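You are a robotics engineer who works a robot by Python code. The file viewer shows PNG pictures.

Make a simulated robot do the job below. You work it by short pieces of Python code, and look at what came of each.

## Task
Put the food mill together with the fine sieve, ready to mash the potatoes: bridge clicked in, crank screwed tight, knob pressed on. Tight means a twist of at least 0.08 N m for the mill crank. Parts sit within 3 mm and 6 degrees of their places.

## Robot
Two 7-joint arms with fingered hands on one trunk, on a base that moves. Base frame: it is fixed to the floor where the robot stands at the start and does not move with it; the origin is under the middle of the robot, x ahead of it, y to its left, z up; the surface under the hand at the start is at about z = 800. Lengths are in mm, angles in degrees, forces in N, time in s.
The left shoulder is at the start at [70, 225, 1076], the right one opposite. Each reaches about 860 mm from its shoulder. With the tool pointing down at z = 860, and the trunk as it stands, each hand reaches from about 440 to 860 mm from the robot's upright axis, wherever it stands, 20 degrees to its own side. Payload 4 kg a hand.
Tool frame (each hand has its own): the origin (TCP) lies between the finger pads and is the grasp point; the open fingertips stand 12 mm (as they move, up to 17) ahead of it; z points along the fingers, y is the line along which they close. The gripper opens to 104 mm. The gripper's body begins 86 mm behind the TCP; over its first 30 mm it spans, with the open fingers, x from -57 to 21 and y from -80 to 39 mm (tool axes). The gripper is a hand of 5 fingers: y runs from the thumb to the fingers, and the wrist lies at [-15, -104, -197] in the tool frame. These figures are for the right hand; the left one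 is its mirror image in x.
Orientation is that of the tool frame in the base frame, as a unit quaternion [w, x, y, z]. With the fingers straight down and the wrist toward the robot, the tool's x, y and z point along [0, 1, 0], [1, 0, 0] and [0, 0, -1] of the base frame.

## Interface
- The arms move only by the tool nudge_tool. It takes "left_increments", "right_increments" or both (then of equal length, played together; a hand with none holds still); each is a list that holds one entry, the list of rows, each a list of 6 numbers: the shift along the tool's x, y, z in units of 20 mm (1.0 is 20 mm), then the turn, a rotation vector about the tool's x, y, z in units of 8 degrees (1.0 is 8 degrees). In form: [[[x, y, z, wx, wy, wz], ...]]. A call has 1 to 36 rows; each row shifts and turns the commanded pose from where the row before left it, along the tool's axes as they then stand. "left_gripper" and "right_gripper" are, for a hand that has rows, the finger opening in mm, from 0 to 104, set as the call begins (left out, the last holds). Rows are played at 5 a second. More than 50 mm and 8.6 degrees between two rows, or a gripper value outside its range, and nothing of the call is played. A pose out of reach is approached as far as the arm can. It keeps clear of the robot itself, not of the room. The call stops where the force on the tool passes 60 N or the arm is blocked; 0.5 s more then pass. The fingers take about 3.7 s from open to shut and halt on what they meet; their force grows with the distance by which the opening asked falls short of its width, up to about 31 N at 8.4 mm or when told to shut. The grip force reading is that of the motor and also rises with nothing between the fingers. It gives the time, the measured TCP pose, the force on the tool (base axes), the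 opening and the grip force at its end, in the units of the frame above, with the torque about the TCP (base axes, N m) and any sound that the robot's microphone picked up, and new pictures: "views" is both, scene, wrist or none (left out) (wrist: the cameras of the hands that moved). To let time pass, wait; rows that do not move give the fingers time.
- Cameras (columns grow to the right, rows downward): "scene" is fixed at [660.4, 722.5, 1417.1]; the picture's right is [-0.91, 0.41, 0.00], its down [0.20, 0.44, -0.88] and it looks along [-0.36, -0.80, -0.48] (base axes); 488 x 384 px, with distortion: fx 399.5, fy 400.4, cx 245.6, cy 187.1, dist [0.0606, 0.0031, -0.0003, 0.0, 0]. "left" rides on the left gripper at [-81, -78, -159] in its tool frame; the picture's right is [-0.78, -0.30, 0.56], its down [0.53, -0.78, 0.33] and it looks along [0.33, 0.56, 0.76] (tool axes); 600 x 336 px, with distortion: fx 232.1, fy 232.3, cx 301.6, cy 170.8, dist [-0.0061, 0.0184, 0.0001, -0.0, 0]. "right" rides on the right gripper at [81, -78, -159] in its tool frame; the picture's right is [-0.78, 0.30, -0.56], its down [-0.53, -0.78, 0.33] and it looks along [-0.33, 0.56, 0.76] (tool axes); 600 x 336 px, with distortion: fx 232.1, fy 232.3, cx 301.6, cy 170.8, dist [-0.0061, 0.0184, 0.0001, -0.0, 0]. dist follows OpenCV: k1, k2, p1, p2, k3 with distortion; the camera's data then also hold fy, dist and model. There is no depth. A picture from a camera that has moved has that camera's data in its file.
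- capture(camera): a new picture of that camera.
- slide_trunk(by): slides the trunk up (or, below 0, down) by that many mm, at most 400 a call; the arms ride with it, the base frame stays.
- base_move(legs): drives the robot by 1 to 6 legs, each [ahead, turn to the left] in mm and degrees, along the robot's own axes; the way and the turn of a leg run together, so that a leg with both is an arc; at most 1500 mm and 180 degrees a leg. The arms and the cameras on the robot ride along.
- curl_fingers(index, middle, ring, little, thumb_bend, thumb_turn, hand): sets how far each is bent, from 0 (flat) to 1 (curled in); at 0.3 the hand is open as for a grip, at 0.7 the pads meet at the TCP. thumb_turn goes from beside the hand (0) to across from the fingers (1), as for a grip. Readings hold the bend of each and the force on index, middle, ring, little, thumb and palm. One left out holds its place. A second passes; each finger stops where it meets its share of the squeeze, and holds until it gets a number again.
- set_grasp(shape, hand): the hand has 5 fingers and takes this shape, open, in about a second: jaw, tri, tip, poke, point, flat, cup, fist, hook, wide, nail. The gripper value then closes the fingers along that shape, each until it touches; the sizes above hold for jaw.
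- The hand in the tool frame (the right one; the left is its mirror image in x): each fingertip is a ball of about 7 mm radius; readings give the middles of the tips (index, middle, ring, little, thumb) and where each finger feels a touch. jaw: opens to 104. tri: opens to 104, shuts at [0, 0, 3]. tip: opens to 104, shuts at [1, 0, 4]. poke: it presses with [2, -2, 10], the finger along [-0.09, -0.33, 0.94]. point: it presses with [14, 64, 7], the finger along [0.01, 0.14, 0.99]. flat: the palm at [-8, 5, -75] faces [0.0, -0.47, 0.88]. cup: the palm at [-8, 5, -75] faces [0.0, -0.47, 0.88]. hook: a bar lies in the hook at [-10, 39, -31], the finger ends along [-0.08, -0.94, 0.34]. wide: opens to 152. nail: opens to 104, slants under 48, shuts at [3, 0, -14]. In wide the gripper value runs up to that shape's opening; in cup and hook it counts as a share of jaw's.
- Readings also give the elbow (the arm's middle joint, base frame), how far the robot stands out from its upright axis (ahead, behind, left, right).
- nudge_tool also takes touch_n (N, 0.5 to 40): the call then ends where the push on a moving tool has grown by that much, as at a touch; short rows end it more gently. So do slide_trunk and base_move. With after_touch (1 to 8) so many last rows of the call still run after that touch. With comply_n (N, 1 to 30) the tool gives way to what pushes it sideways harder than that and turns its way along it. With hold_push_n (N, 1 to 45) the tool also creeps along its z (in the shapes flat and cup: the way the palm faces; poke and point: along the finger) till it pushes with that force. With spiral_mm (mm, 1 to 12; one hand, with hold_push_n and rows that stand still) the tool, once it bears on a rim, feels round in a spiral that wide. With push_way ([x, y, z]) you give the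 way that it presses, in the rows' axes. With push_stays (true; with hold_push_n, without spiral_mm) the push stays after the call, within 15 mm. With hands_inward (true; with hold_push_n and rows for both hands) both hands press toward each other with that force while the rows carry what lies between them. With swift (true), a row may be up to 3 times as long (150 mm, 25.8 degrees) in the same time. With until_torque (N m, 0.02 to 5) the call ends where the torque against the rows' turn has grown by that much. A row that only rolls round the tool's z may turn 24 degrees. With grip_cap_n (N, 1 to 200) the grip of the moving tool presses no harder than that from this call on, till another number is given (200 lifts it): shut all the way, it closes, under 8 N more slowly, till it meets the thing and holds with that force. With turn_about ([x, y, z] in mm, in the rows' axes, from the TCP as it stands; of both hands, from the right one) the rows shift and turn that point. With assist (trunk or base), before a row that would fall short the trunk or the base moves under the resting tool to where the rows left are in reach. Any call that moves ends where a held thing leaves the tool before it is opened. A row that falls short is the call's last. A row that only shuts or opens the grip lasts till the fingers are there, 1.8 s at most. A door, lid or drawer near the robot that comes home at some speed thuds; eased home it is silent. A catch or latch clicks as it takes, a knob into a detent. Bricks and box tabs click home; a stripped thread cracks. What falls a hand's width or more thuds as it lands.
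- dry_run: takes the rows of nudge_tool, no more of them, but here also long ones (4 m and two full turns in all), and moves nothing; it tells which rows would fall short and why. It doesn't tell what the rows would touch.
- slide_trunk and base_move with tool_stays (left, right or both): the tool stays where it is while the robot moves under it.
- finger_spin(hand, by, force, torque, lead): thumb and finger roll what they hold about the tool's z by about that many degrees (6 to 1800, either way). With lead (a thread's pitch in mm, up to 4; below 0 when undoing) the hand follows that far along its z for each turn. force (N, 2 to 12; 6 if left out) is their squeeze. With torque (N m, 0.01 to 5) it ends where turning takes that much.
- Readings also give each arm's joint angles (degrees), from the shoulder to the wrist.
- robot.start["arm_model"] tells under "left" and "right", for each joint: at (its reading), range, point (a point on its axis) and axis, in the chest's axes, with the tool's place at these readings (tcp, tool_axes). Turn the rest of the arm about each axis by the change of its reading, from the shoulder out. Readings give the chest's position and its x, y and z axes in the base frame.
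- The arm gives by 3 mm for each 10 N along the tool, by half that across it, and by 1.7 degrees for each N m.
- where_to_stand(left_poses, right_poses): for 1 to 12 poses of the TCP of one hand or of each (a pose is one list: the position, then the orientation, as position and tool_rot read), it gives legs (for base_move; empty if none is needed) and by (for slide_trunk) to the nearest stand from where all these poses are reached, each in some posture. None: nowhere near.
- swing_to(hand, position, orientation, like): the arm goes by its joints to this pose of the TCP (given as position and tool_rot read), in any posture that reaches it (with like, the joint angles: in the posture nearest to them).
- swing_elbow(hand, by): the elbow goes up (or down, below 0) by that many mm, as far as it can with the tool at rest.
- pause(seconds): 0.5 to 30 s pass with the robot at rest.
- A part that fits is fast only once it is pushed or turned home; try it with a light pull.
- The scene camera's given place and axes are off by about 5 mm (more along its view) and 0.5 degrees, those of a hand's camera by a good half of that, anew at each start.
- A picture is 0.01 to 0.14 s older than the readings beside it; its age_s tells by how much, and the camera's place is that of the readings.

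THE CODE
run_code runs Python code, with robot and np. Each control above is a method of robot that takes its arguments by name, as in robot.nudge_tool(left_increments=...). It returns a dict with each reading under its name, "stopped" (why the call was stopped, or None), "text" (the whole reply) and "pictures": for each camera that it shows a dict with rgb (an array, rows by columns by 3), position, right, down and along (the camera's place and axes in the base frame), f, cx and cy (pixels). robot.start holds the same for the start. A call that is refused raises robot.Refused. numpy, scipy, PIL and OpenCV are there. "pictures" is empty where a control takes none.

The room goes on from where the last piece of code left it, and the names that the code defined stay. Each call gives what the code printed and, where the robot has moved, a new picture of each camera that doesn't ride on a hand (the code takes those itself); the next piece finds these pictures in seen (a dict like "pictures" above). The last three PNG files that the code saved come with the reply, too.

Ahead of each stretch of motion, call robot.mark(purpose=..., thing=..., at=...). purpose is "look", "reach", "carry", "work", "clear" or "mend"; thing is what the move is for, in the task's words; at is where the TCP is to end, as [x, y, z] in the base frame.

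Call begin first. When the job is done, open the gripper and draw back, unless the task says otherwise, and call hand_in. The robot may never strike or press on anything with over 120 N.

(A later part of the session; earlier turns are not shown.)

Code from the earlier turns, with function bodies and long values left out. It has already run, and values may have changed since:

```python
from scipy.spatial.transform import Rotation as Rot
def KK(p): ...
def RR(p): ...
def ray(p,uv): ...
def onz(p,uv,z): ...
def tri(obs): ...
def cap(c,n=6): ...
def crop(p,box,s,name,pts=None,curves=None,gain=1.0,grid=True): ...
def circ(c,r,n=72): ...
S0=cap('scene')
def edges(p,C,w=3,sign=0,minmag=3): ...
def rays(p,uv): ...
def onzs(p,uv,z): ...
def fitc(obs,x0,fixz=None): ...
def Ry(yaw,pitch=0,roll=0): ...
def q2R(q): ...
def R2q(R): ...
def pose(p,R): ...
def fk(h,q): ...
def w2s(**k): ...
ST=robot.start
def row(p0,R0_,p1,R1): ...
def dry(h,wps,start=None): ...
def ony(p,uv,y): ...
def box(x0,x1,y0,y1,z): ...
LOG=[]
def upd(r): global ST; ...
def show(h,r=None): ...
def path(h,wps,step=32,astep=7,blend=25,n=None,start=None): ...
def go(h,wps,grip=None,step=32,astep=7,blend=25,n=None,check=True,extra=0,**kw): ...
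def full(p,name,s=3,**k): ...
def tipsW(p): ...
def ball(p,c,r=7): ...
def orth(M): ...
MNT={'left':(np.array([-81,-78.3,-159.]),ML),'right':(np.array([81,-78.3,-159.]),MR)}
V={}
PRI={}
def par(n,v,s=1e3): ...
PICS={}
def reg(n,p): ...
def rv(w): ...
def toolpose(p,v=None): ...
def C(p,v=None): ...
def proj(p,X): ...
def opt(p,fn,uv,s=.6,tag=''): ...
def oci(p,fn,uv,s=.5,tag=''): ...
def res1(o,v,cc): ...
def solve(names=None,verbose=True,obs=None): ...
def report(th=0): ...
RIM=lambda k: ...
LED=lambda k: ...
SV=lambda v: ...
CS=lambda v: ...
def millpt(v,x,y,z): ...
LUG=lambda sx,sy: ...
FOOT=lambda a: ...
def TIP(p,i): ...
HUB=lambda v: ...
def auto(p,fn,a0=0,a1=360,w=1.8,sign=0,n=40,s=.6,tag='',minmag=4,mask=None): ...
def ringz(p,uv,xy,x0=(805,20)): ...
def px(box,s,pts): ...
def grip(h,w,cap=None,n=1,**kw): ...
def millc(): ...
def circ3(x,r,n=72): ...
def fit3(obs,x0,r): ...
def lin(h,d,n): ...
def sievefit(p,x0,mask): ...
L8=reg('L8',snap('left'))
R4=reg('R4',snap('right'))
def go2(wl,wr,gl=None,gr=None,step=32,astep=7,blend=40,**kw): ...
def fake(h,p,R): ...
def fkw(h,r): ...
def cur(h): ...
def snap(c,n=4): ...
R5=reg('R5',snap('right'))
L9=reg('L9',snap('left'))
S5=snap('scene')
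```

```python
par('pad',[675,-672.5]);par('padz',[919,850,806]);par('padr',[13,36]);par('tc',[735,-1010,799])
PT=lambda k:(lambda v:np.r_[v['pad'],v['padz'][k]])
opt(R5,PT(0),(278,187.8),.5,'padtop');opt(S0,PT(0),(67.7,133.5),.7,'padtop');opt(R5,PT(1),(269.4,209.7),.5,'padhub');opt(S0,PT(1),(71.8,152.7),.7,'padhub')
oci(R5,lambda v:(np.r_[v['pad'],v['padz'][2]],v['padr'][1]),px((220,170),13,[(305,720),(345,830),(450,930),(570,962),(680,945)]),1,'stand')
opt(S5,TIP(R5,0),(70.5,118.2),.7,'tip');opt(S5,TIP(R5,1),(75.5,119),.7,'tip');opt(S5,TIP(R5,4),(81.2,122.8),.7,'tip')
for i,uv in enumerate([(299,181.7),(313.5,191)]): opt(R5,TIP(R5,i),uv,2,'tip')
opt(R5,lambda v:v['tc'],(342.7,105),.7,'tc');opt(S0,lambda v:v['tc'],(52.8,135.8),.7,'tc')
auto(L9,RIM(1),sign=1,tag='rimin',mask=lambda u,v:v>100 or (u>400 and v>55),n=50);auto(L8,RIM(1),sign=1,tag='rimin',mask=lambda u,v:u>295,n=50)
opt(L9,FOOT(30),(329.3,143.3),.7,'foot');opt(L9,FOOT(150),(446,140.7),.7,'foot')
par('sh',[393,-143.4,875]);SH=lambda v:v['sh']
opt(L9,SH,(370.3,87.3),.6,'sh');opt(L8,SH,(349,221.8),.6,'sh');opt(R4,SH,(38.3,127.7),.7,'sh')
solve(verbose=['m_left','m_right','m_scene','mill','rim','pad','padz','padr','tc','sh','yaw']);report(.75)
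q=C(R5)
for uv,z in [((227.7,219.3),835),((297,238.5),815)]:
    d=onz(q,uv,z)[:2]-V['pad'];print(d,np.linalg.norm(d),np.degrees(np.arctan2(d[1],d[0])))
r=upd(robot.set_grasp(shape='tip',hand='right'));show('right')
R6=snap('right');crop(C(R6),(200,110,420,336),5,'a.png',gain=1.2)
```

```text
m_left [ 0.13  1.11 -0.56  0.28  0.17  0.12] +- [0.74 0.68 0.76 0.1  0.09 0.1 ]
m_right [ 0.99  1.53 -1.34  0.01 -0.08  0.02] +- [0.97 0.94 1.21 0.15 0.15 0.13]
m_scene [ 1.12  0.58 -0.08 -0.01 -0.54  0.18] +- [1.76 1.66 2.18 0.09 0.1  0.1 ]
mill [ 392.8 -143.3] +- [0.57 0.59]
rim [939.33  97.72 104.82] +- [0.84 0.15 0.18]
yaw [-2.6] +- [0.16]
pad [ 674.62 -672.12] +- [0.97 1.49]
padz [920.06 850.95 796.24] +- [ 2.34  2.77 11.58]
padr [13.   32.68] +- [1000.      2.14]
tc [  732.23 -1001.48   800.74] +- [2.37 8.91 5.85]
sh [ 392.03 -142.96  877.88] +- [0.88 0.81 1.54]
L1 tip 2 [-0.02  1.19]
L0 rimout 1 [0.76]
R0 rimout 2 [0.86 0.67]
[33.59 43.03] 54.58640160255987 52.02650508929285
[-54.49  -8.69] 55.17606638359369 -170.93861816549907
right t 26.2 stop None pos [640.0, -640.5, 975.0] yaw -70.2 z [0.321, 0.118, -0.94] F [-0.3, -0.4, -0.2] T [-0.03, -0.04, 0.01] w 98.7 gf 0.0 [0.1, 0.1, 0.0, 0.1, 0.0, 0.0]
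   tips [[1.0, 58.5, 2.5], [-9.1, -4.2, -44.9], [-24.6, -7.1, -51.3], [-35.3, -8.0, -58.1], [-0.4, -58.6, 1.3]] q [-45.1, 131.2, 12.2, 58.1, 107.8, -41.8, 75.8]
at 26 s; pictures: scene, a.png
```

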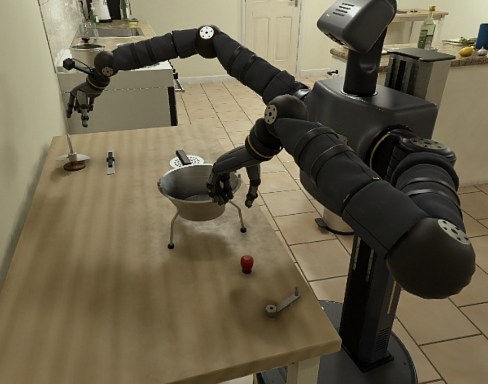

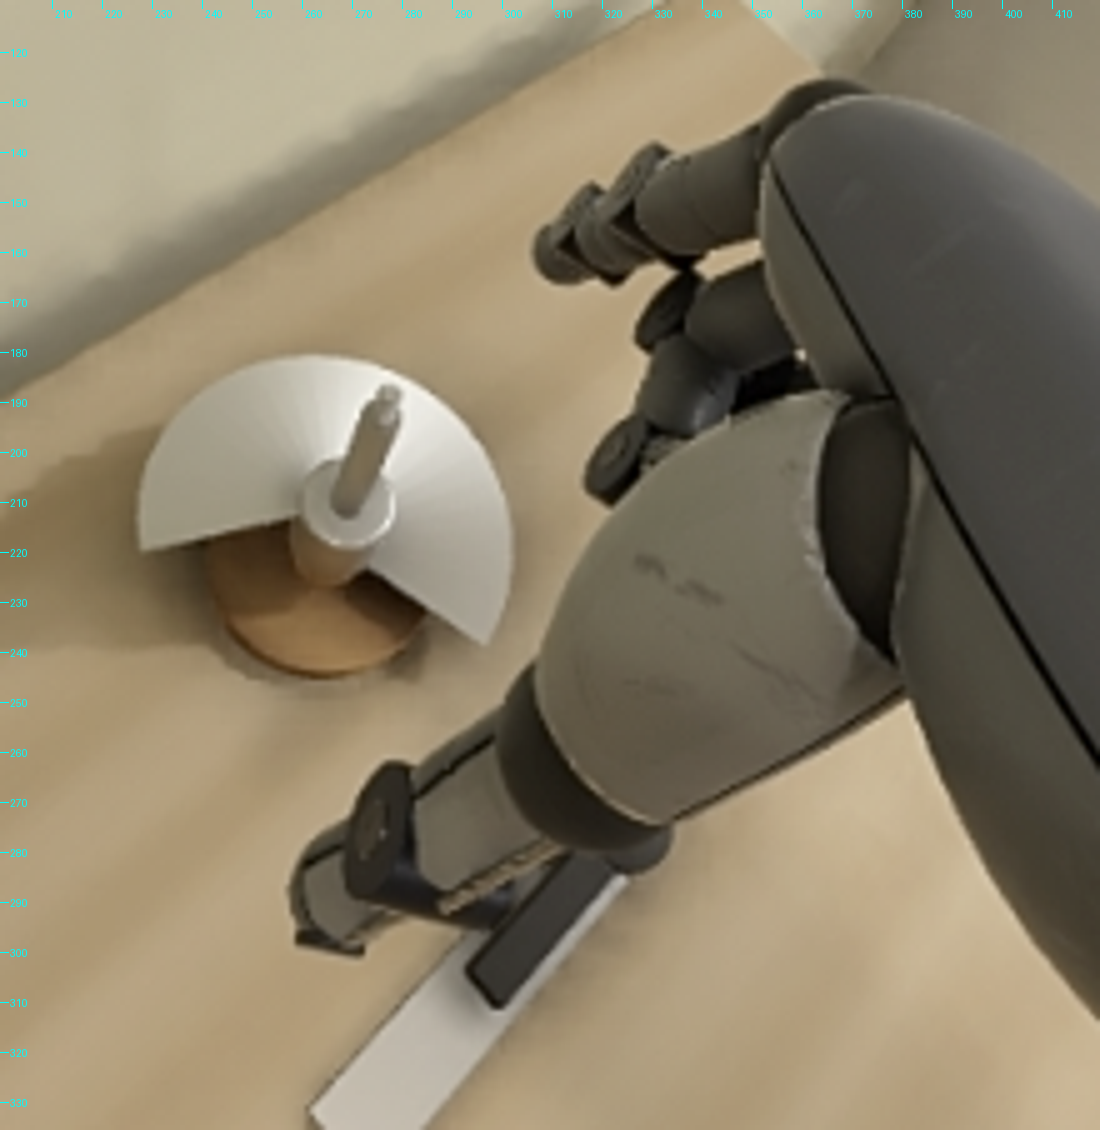

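```python
Rp=Ry(-70,0,20);tg=np.r_[V['pad'],895]-Rp@np.array([.7,0,3.5]);print(tg)
robot.mark(purpose='reach',thing='mill paddle',at=[float(x) for x in tg])
go('right',[(tg-Rp[:,2]*40,Rp),(tg,Rp)],grip=30,step=14,blend=20)
R7=reg('R7',snap('right'));S7=snap('scene')
pc=lambda:[circ((*V['pad'],V['padz'][0]),3),circ((*V['pad'],V['padz'][1]),13),circ((*V['pad'],895),4.7)]
crop(C(R7),(215,150,365,290),8,'a.png',curves=pc()+[ball(C(R7),tipsW(R7)[i],6.5) for i in (0,4)],gain=1.2)
crop(C(S7),(45,105,105,180),14,'b.png',gain=1.2)
```

```text
[ 672.88 -672.76  898.05]
right t 28.7 stop None pos [673.7, -672.9, 896.9] yaw -69.7 z [0.324, 0.114, -0.939] F [-0.4, -0.4, 0.7] T [-0.02, -0.03, 0.01] w 28.9 gf 0.1 [0.1, 0.0, 0.1, 0.0, 0.0, 0.0]
   tips [[0.1, 22.4, 4.2], [-9.1, -4.0, -46.5], [-24.7, -7.8, -55.1], [-35.7, -7.5, -61.6], [0.0, -23.2, 2.3]] q [-66.6, 140.1, -0.2, 37.7, 148.1, -31.5, 54.9]
   extra {"right joints allow a turn about the tool's z of": [0.0, -20.0]}
at 29 s; pictures: scene, a.png, b.png
```

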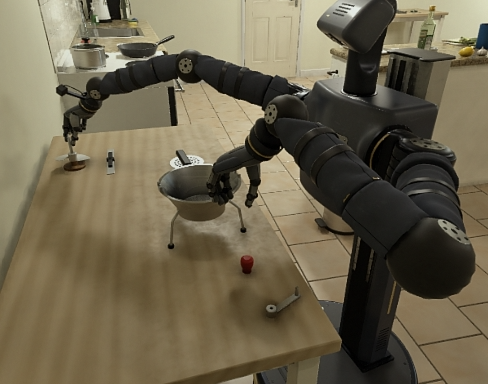

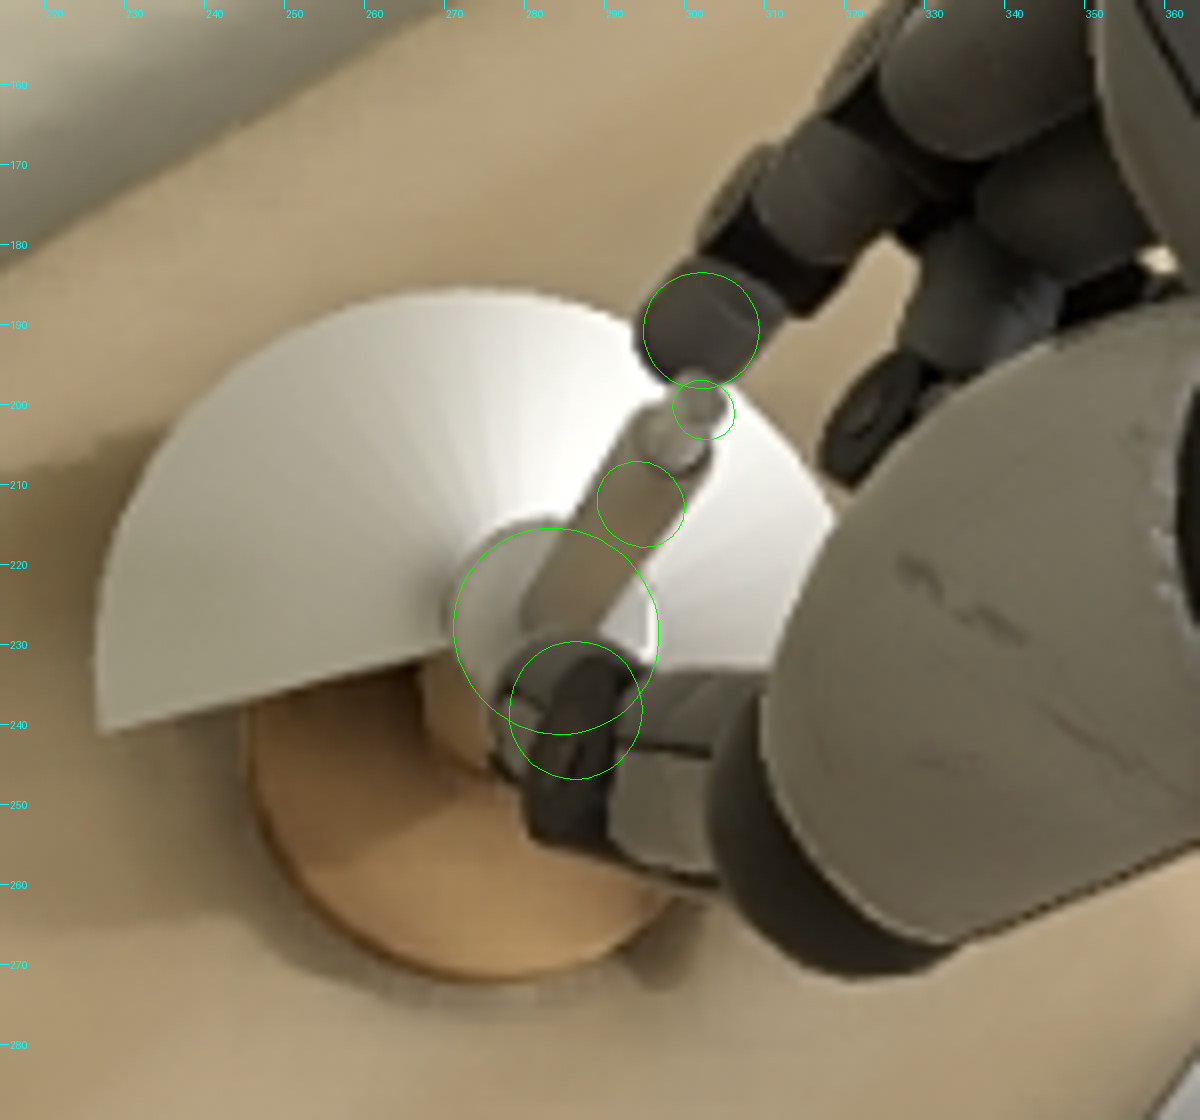

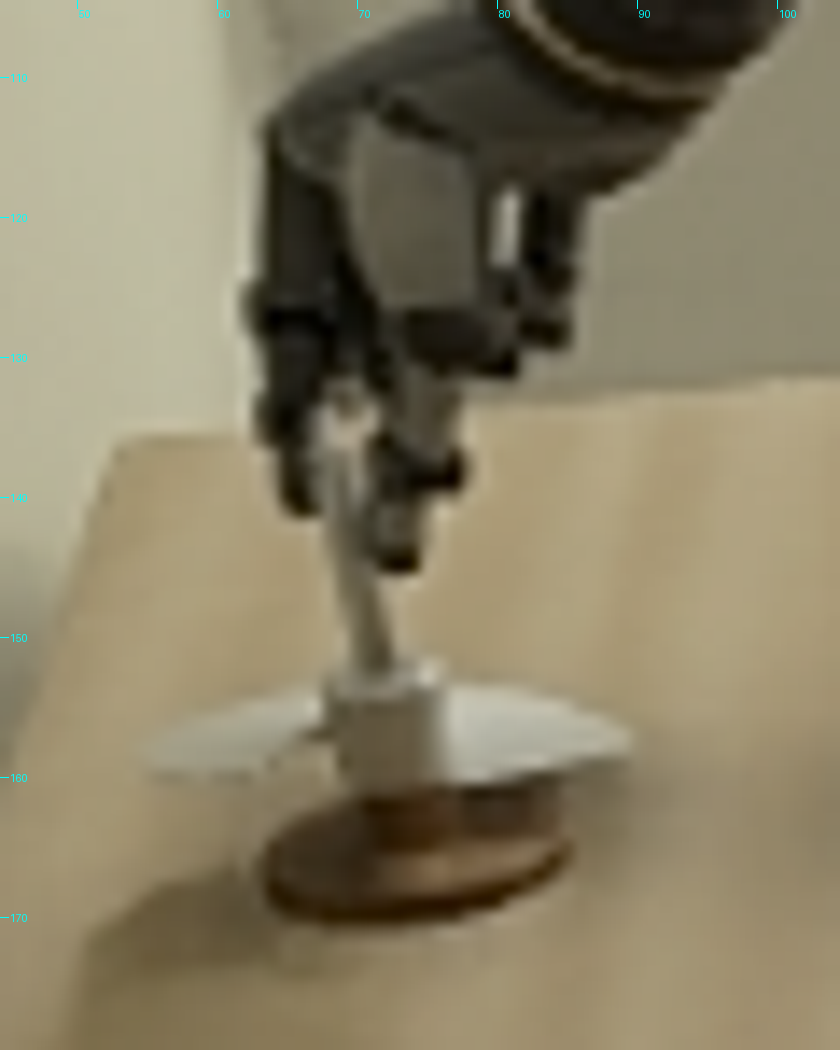

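```python
opt(R7,PT(0),(301.6,199.3),.5,'padtop');opt(R7,PT(1),(283.3,227),.7,'padhub')
opt(R7,TIP(R7,0),(301.2,190.2),1.5,'tip')
oci(R7,lambda v:(np.r_[v['pad'],v['padz'][2]],v['padr'][1]),px((215,150),8,[(253,740),(265,820),(330,910),(480,970),(600,945)]),1,'stand')
PRI['padz']=(np.array([920,850,805.]),np.array([100,100,3.]))
solve(verbose=['m_right','pad','padz','padr','d_R7','d_R5'])
t,R=toolpose(R7);print(R.T@(np.r_[V['pad'],894]-t))
```

```text
m_right [ 1.35  1.91 -1.38 -0.06 -0.06 -0.  ] +- [0.87 0.85 1.19 0.14 0.14 0.13]
d_R5 [ 0.35 -0.07  0.07 -0.01 -0.04  0.01] +- [0.38 0.36 0.38 0.1  0.1  0.1 ]
pad [ 675.09 -672.63] +- [0.77 1.25]
padz [919.72 850.32 804.43] +- [1.96 2.52 2.75]
padr [13.   34.34] +- [1000.      0.94]
d_R7 [-0.28  0.07 -0.04  0.   -0.    0.  ] +- [0.38 0.36 0.39 0.1  0.1  0.1 ]
[0.71 0.41 3.93]
at 29 s; pictures: none, as the robot has not moved
```

```python
grip('right',0,cap=18)
R8=reg('R8',snap('right'));S8=snap('scene')
crop(C(R8),(215,150,365,290),8,'a.png',curves=pc(),gain=1.2)
crop(C(S8),(45,105,105,180),14,'b.png',gain=1.2)
```

```text
right t 30.4 stop None pos [672.7, -673.1, 896.4] yaw -69.7 z [0.324, 0.114, -0.939] F [1.0, -1.3, 1.0] T [0.0, 0.02, 0.03] w 4.0 gf 8.6 [11.1, 0.0, 0.0, 0.0, 10.7, 0.0]
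   tips [[1.3, 8.7, 3.6], [-8.0, -4.3, -52.5], [-25.1, -7.2, -59.8], [-35.7, -6.1, -66.3], [-0.9, -10.2, 2.8]] q [-66.3, 140.1, -0.4, 38.2, 147.9, -31.3, 55.1]
   extra {'left_mean force': [0.16, -0.08, -0.09], 'right_mean force': [-0.25, -0.27, 0.14], 'right_touch': [[2.3, 5.2, 3.5], None, None, None, [1.2, -5.4, 3.2]], "right joints allow a turn about the tool's z of": [0.0, -20.0]}
at 30 s; pictures: scene, a.png, b.png
```

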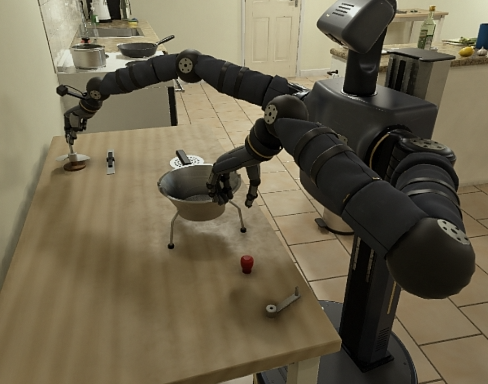

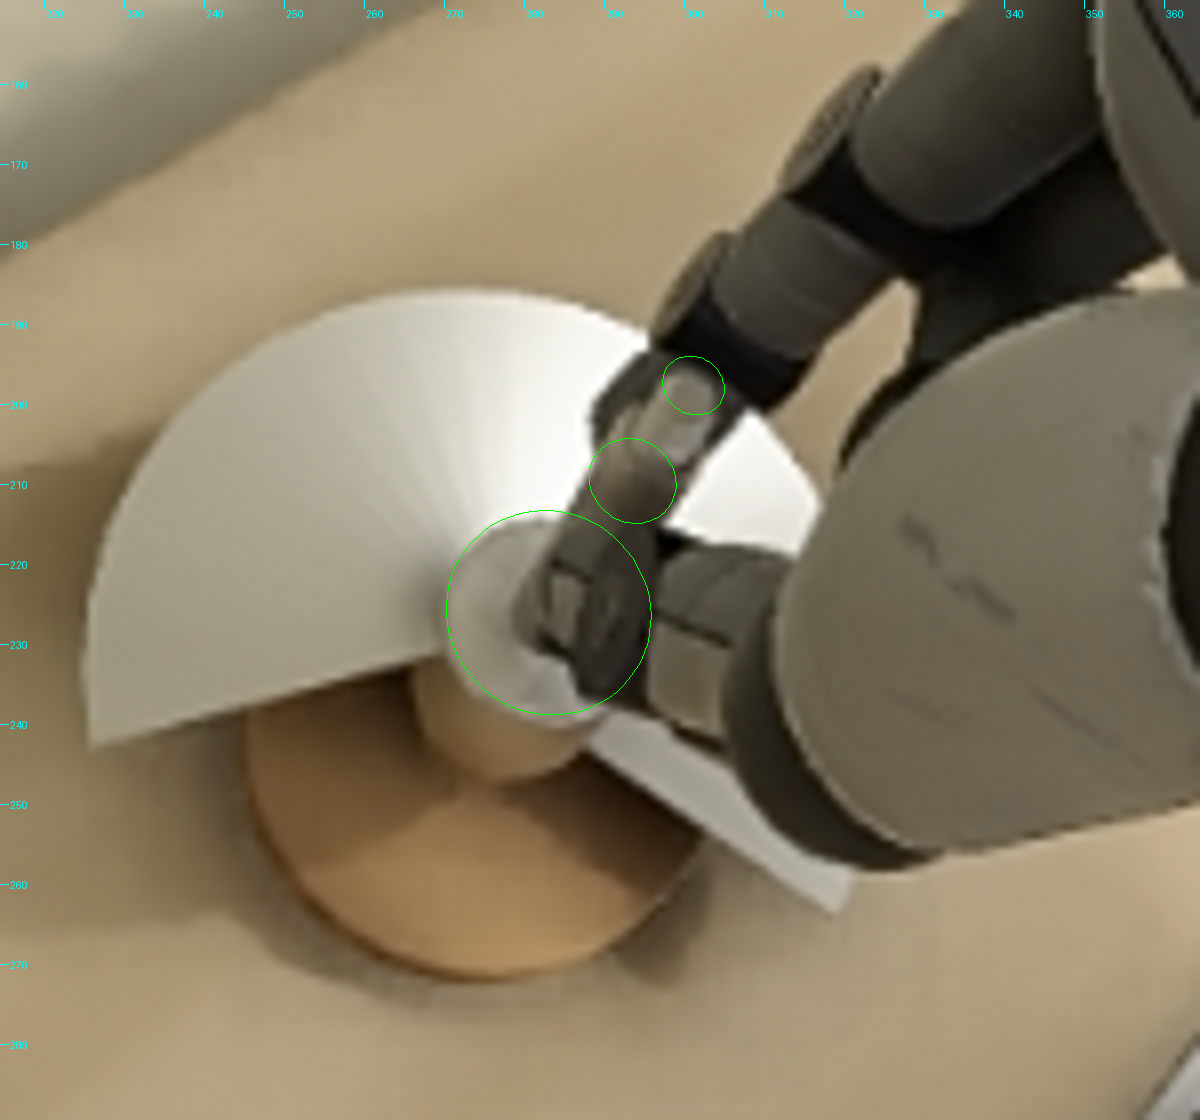

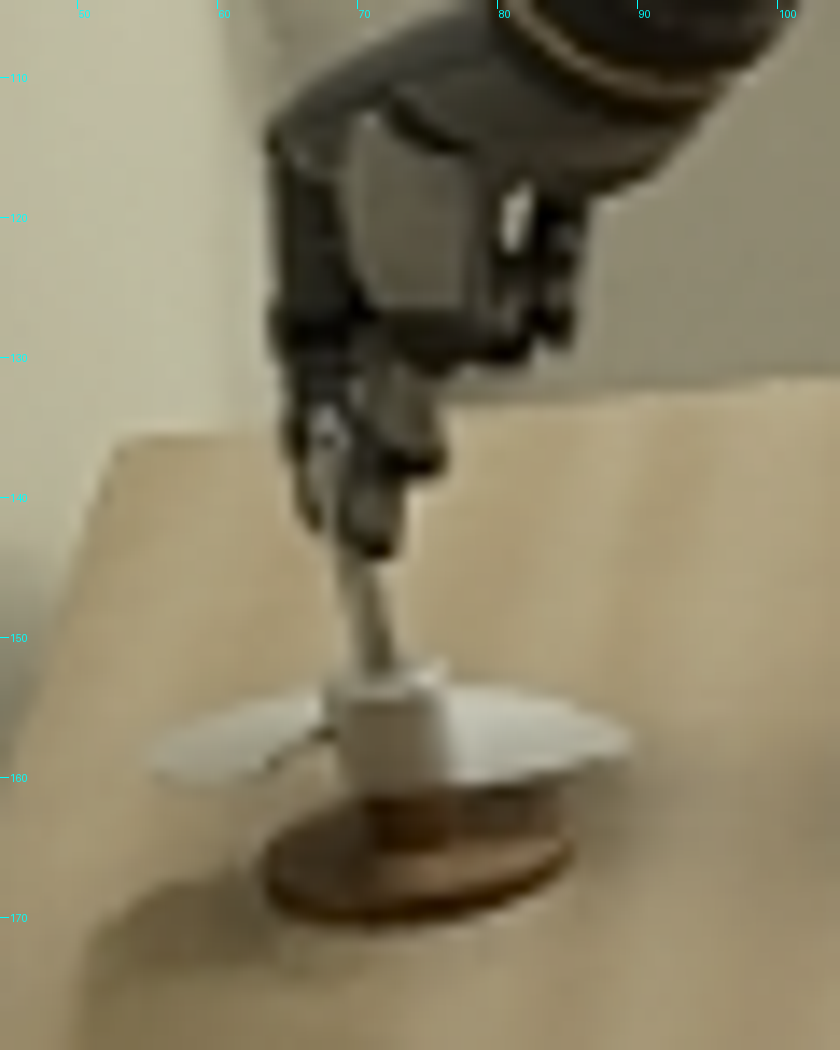

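```python
robot.mark(purpose='carry',thing='mill paddle',at=[393,-145,950])
p,R=cur('right')
for yaw in (-20,0,20):
    Rm=Ry(yaw,0,20)
    print(yaw,dry('right',[(p+[0,0,50],R),((530,-420,1060),Ry(-35,0,20)),((393,-145,1060),Rm),((393,-145,945),Rm)])['text'][:200])
rows=lin('right',[0,0,6],2)+lin('right',[0,0,12],2)+lin('right',[0,0,30],3)
r=upd(robot.nudge_tool(right_increments=[rows]));show('right')
R9=reg('R9',snap('right'));S9=snap('scene',8)
crop(C(R9),(215,150,365,290),8,'a.png',gain=1.2)
crop(C(S9),(40,100,105,180),14,'b.png',gain=1.2)
```

```text
-20 right hand would fall short: row 4 (row 4: joint 4 at its end (1 is at the shoulder); short by 68.0 mm and 0.0 degrees; the last pose is in reach with the trunk moved by -100.0 mm; with assist the rob
0 right hand would fall short: row 4 (row 4: joint 4 at its end (1 is at the shoulder); short by 34.0 mm and 0.0 degrees; the last pose is in reach with the trunk moved by -50.0 mm; with assist the robo
20 every row is in reach
right fingertips at the last pose, as now bent (base frame): [[403.0, -139.0, 944.0], [399.0, -171.0, 994.0], [403.0, -189.0, 995.0], [407.0, -201.0, 996.0], [385.0, -147.0, 944.
right t 32.3 stop None pos [673.8, -674.2, 944.2] yaw -69.7 z [0.324, 0.114, -0.939] F [0.1, 0.0, -0.9] T [0.02, 0.01, 0.01] w 3.9 gf 17.7 [16.9, 0.0, 0.0, 0.0, 16.9, 0.0]
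   tips [[1.3, 8.7, 3.6], [-8.0, -3.0, -57.4], [-25.2, -4.4, -65.7], [-37.1, -6.7, -69.1], [-0.1, -8.7, 3.0]] q [-62.4, 137.5, 9.3, 35.9, 135.3, -38.9, 56.9]
   extra {'right_touch': [[0.3, 5.0, 3.4], None, None, None, [0.9, -4.2, 3.2]], "right joints allow a turn about the tool's z of": [10.0, -40.0]}
at 32 s; pictures: scene, a.png, b.png
```

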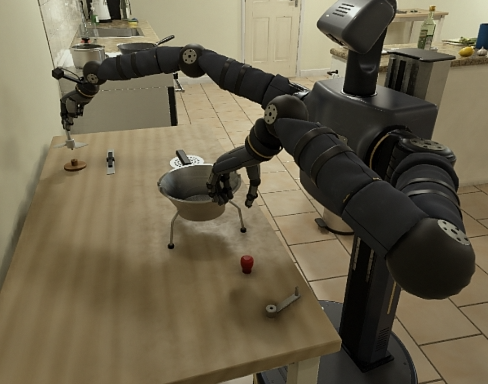

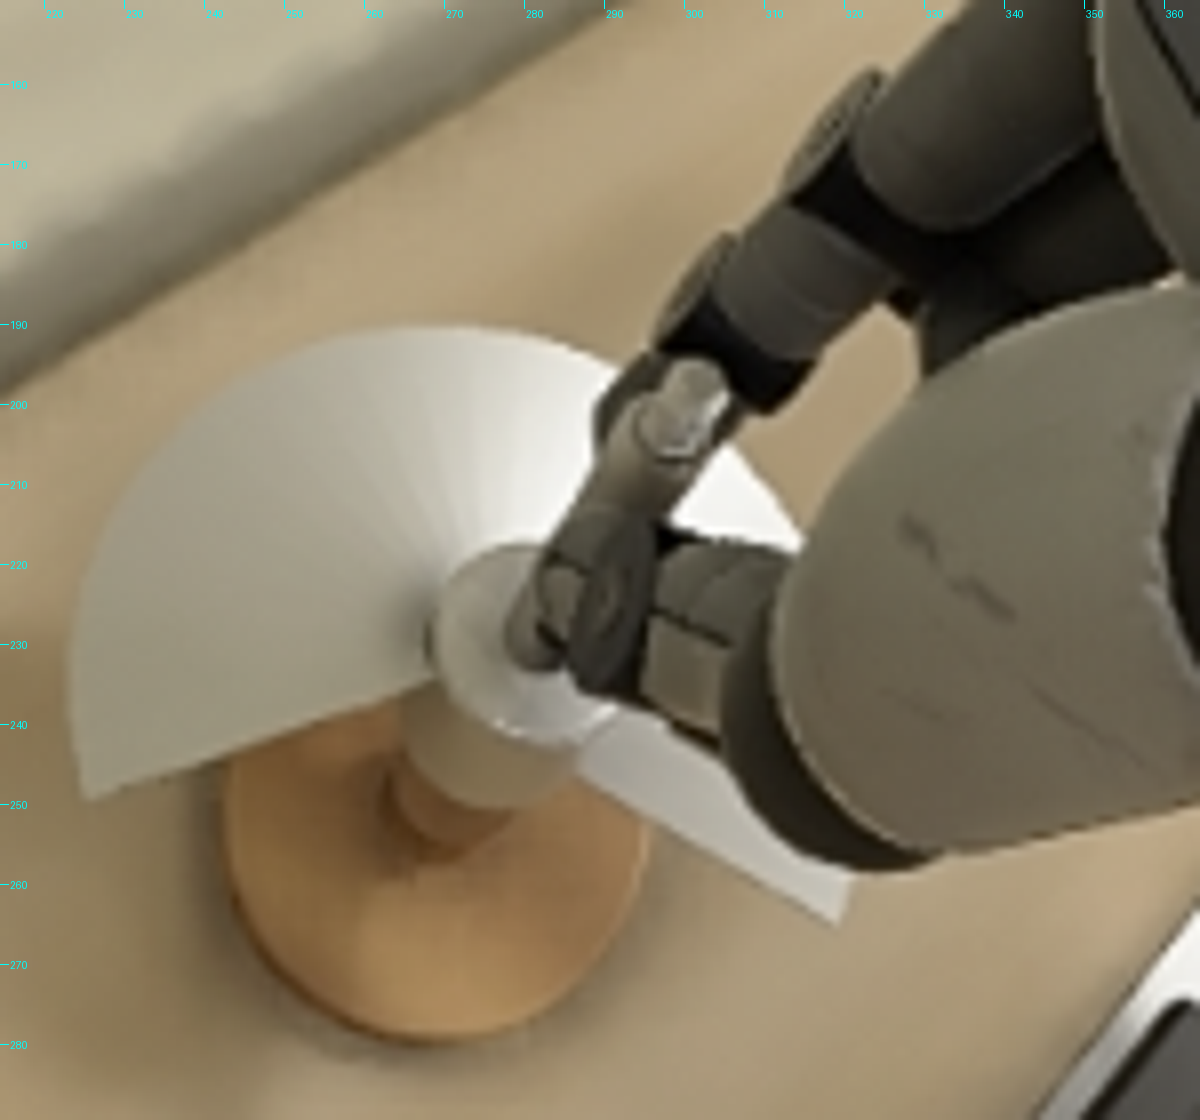

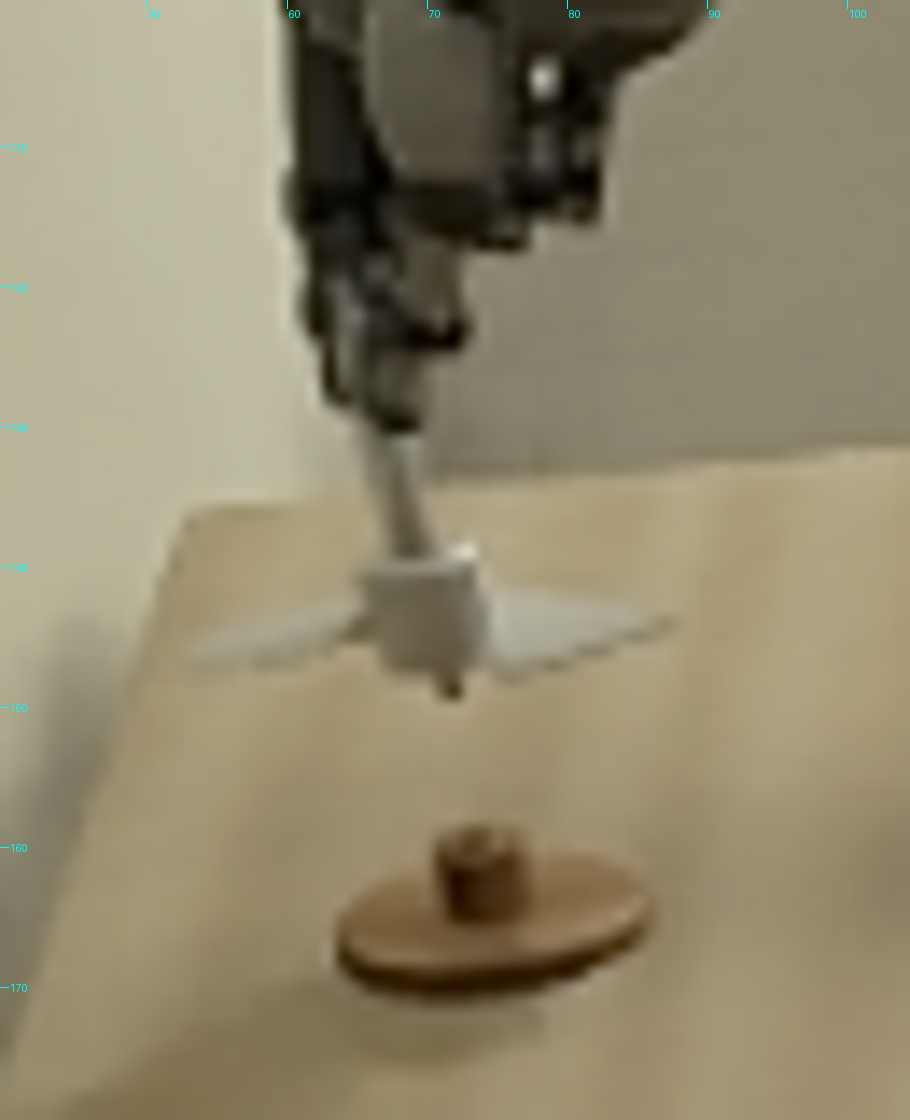

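```python
Rm=Ry(35,0,20)
go('right',[((630,-610,1010),Ry(-58,0,20)),((500,-380,1065),Ry(-8,0,20)),((410,-180,1062),Ry(30,0,20)),((395,-144,1040),Rm)],step=32,astep=6.5,blend=40)
R10=reg('R10',snap('right'));L10=reg('L10',snap('left'));S10=snap('scene',8)
full(C(R10),'a.png',curves=millc()[:2]+[circ(V['sh'],10)],gain=1.2)
crop(C(L10),(280,0,430,130),8,'b.png',gain=1.2,curves=[circ(V['sh'],10)])
crop(C(S10),(160,115,240,205),12,'c.png',gain=1.2)
```

```text
right t 37.1 stop None pos [395.6, -141.5, 1041.2] yaw 34.8 z [-0.199, 0.286, -0.937] F [0.3, -0.5, -0.7] T [-0.01, 0.01, 0.02] w 4.2 gf 18.3 [17.5, 0.1, 0.1, 0.1, 17.4, 0.0]
   tips [[1.3, 8.7, 3.6], [-8.0, -3.0, -57.4], [-25.2, -4.4, -65.7], [-37.1, -6.7, -69.1], [-0.8, -8.8, 3.2]] q [-13.8, 127.0, 30.1, 126.4, 139.7, -38.4, 11.6]
   extra {'right_touch': [[0.7, 5.2, 4.8], None, None, None, [1.0, -4.4, 3.1]], "right joints allow a turn about the tool's z of": [120.0, -160.0]}
at 37 s; pictures: scene, a.png, b.png, c.png
```

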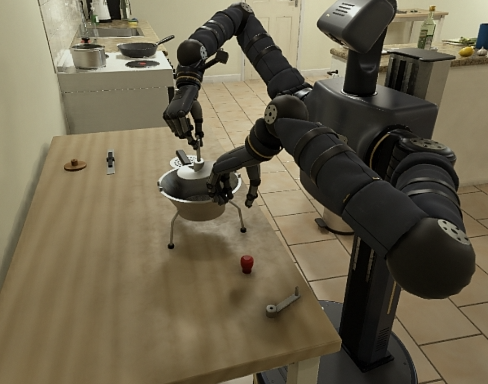

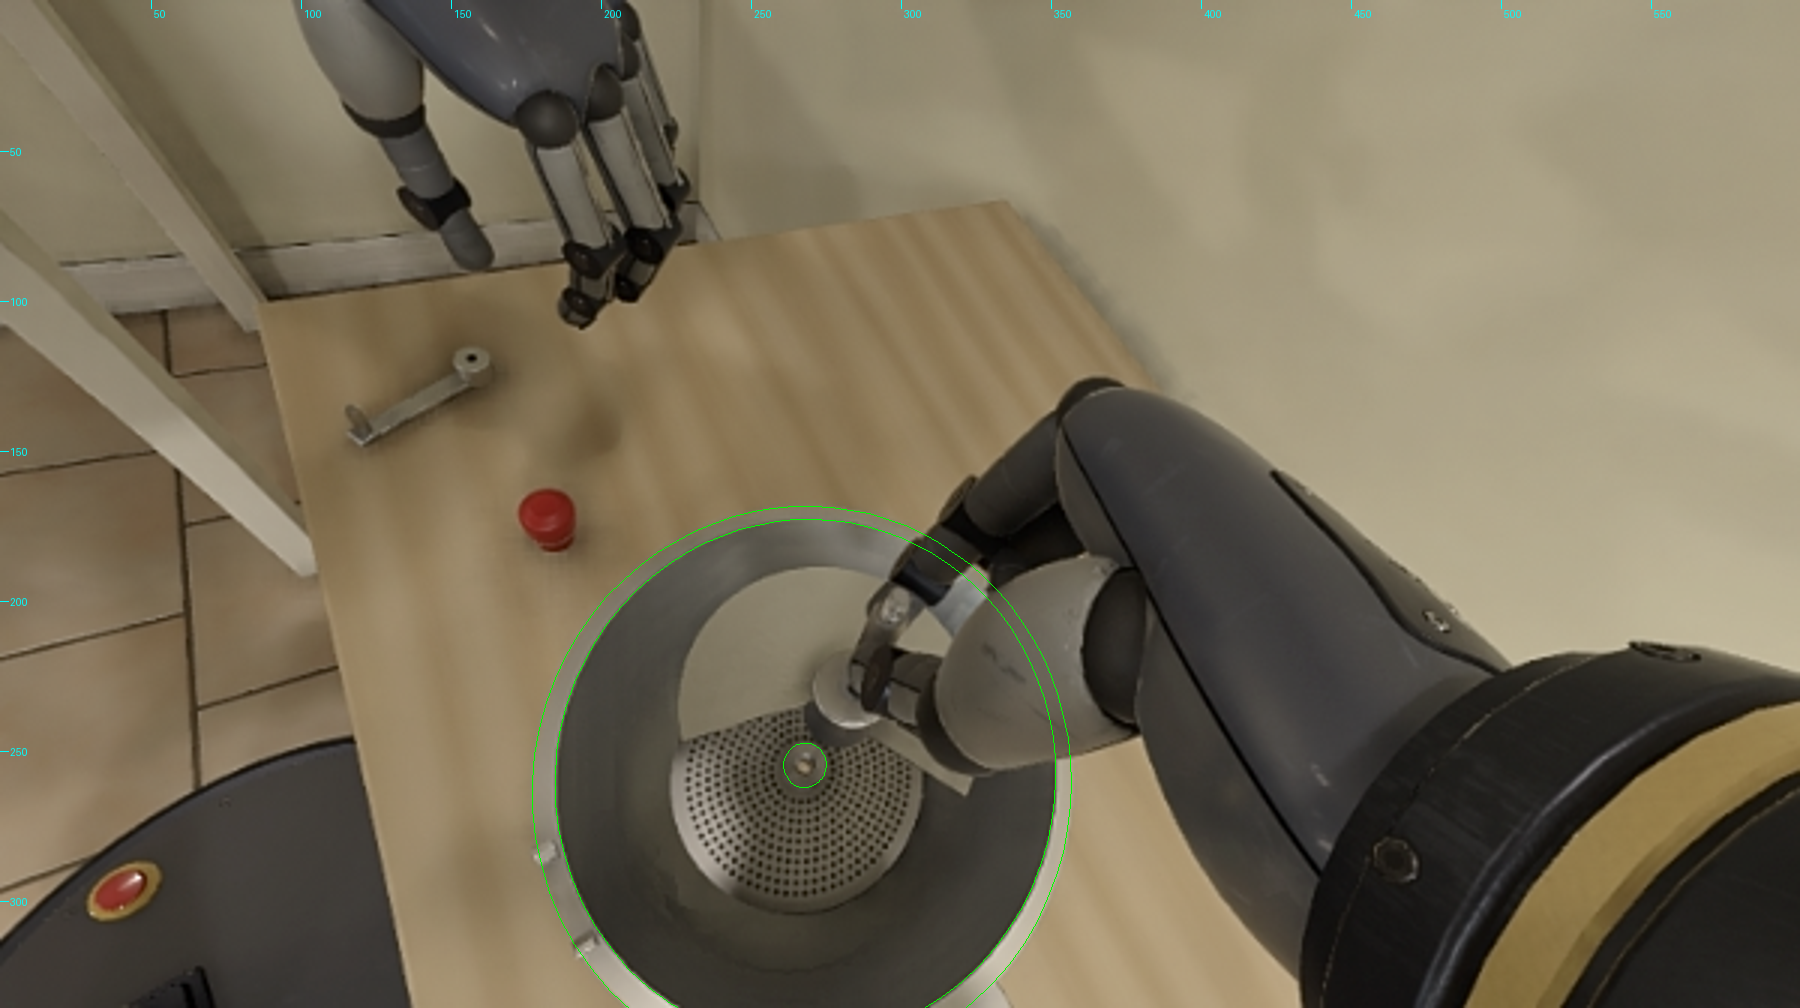

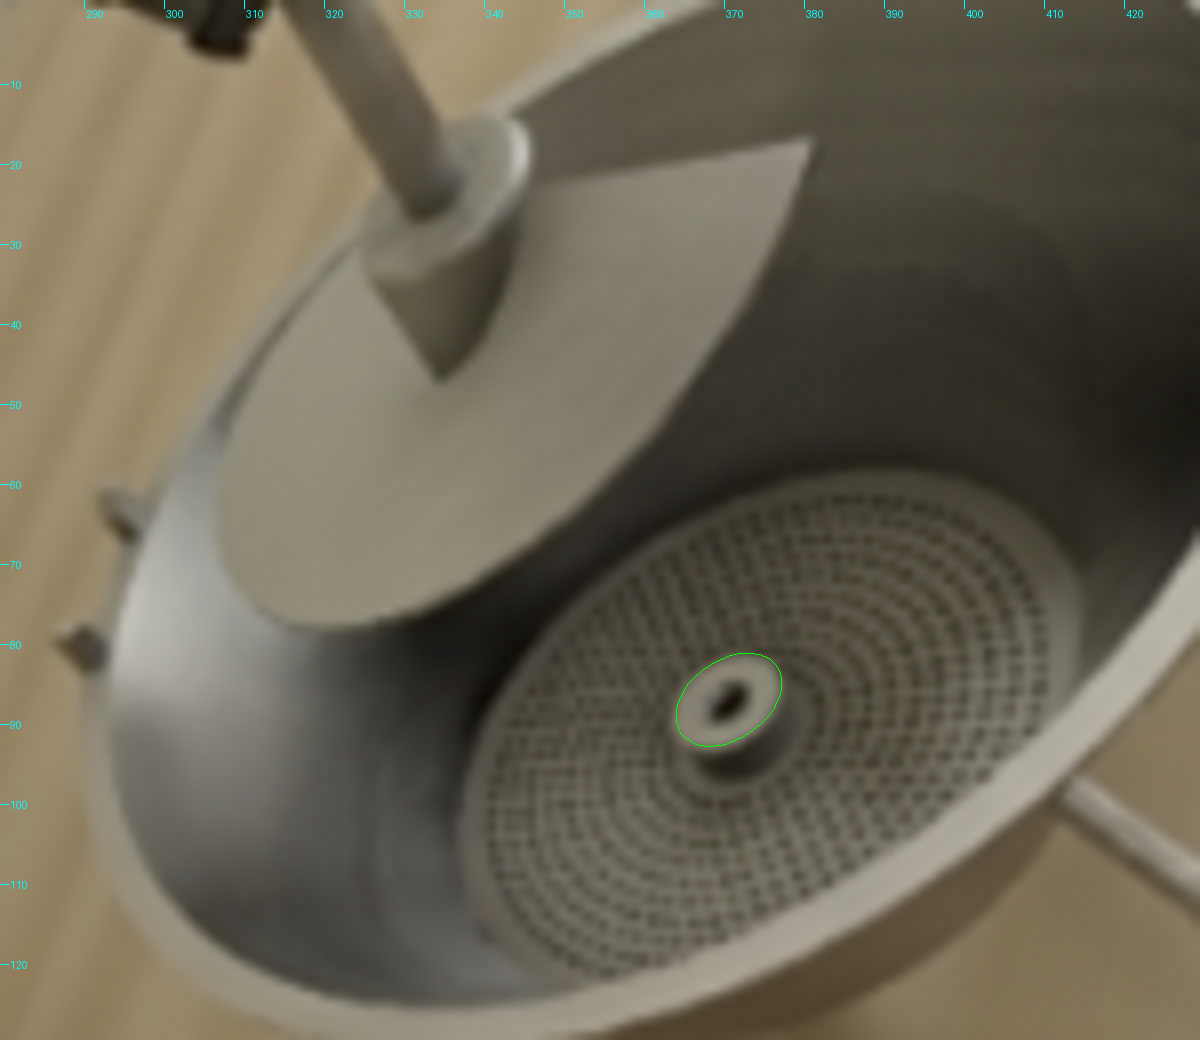

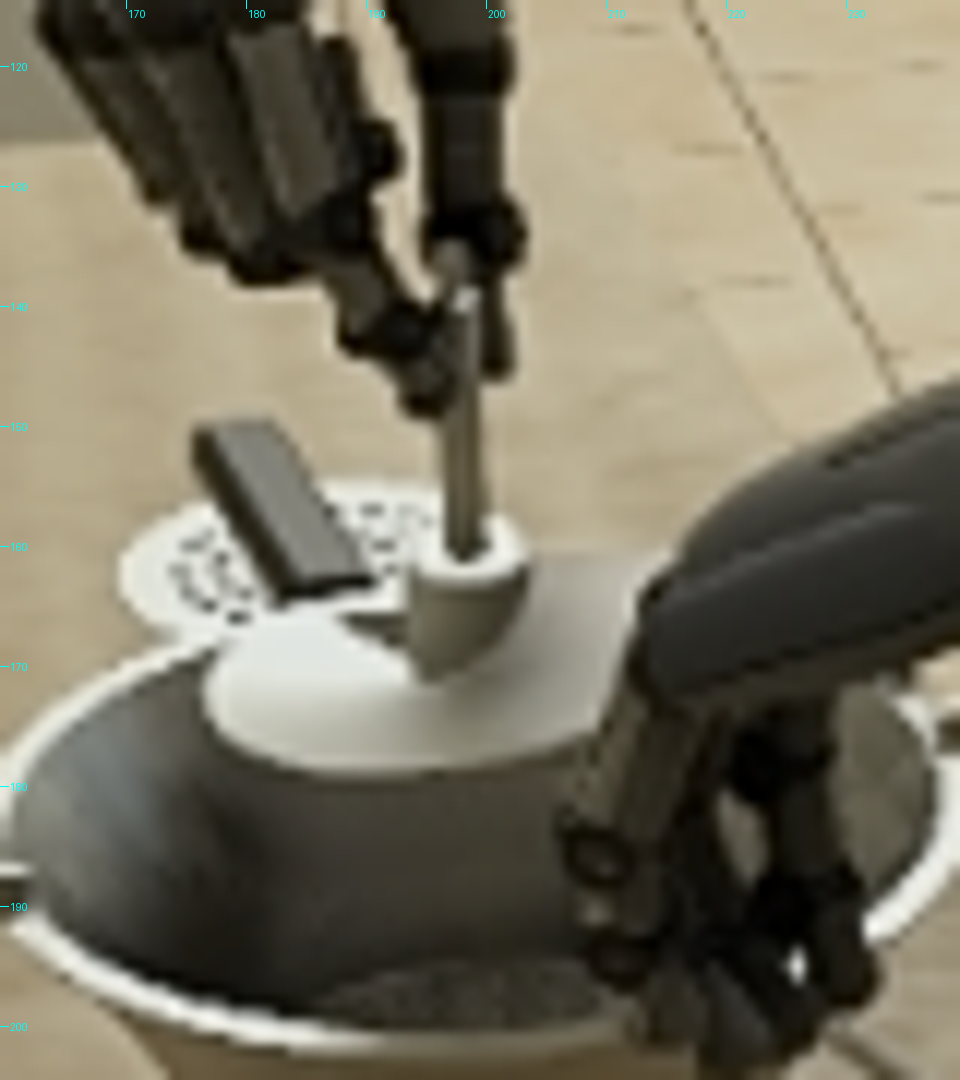

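```python
crop(C(R10),(250,185,320,270),14,'a.png',gain=1.3)
crop(C(R10),(105,105,200,190),12,'b.png',gain=1.3)
crop(C(R8),(250,185,320,270),14,'c.png',gain=1.1)
```

```text
at 37 s; pictures: a.png, b.png, c.png
```

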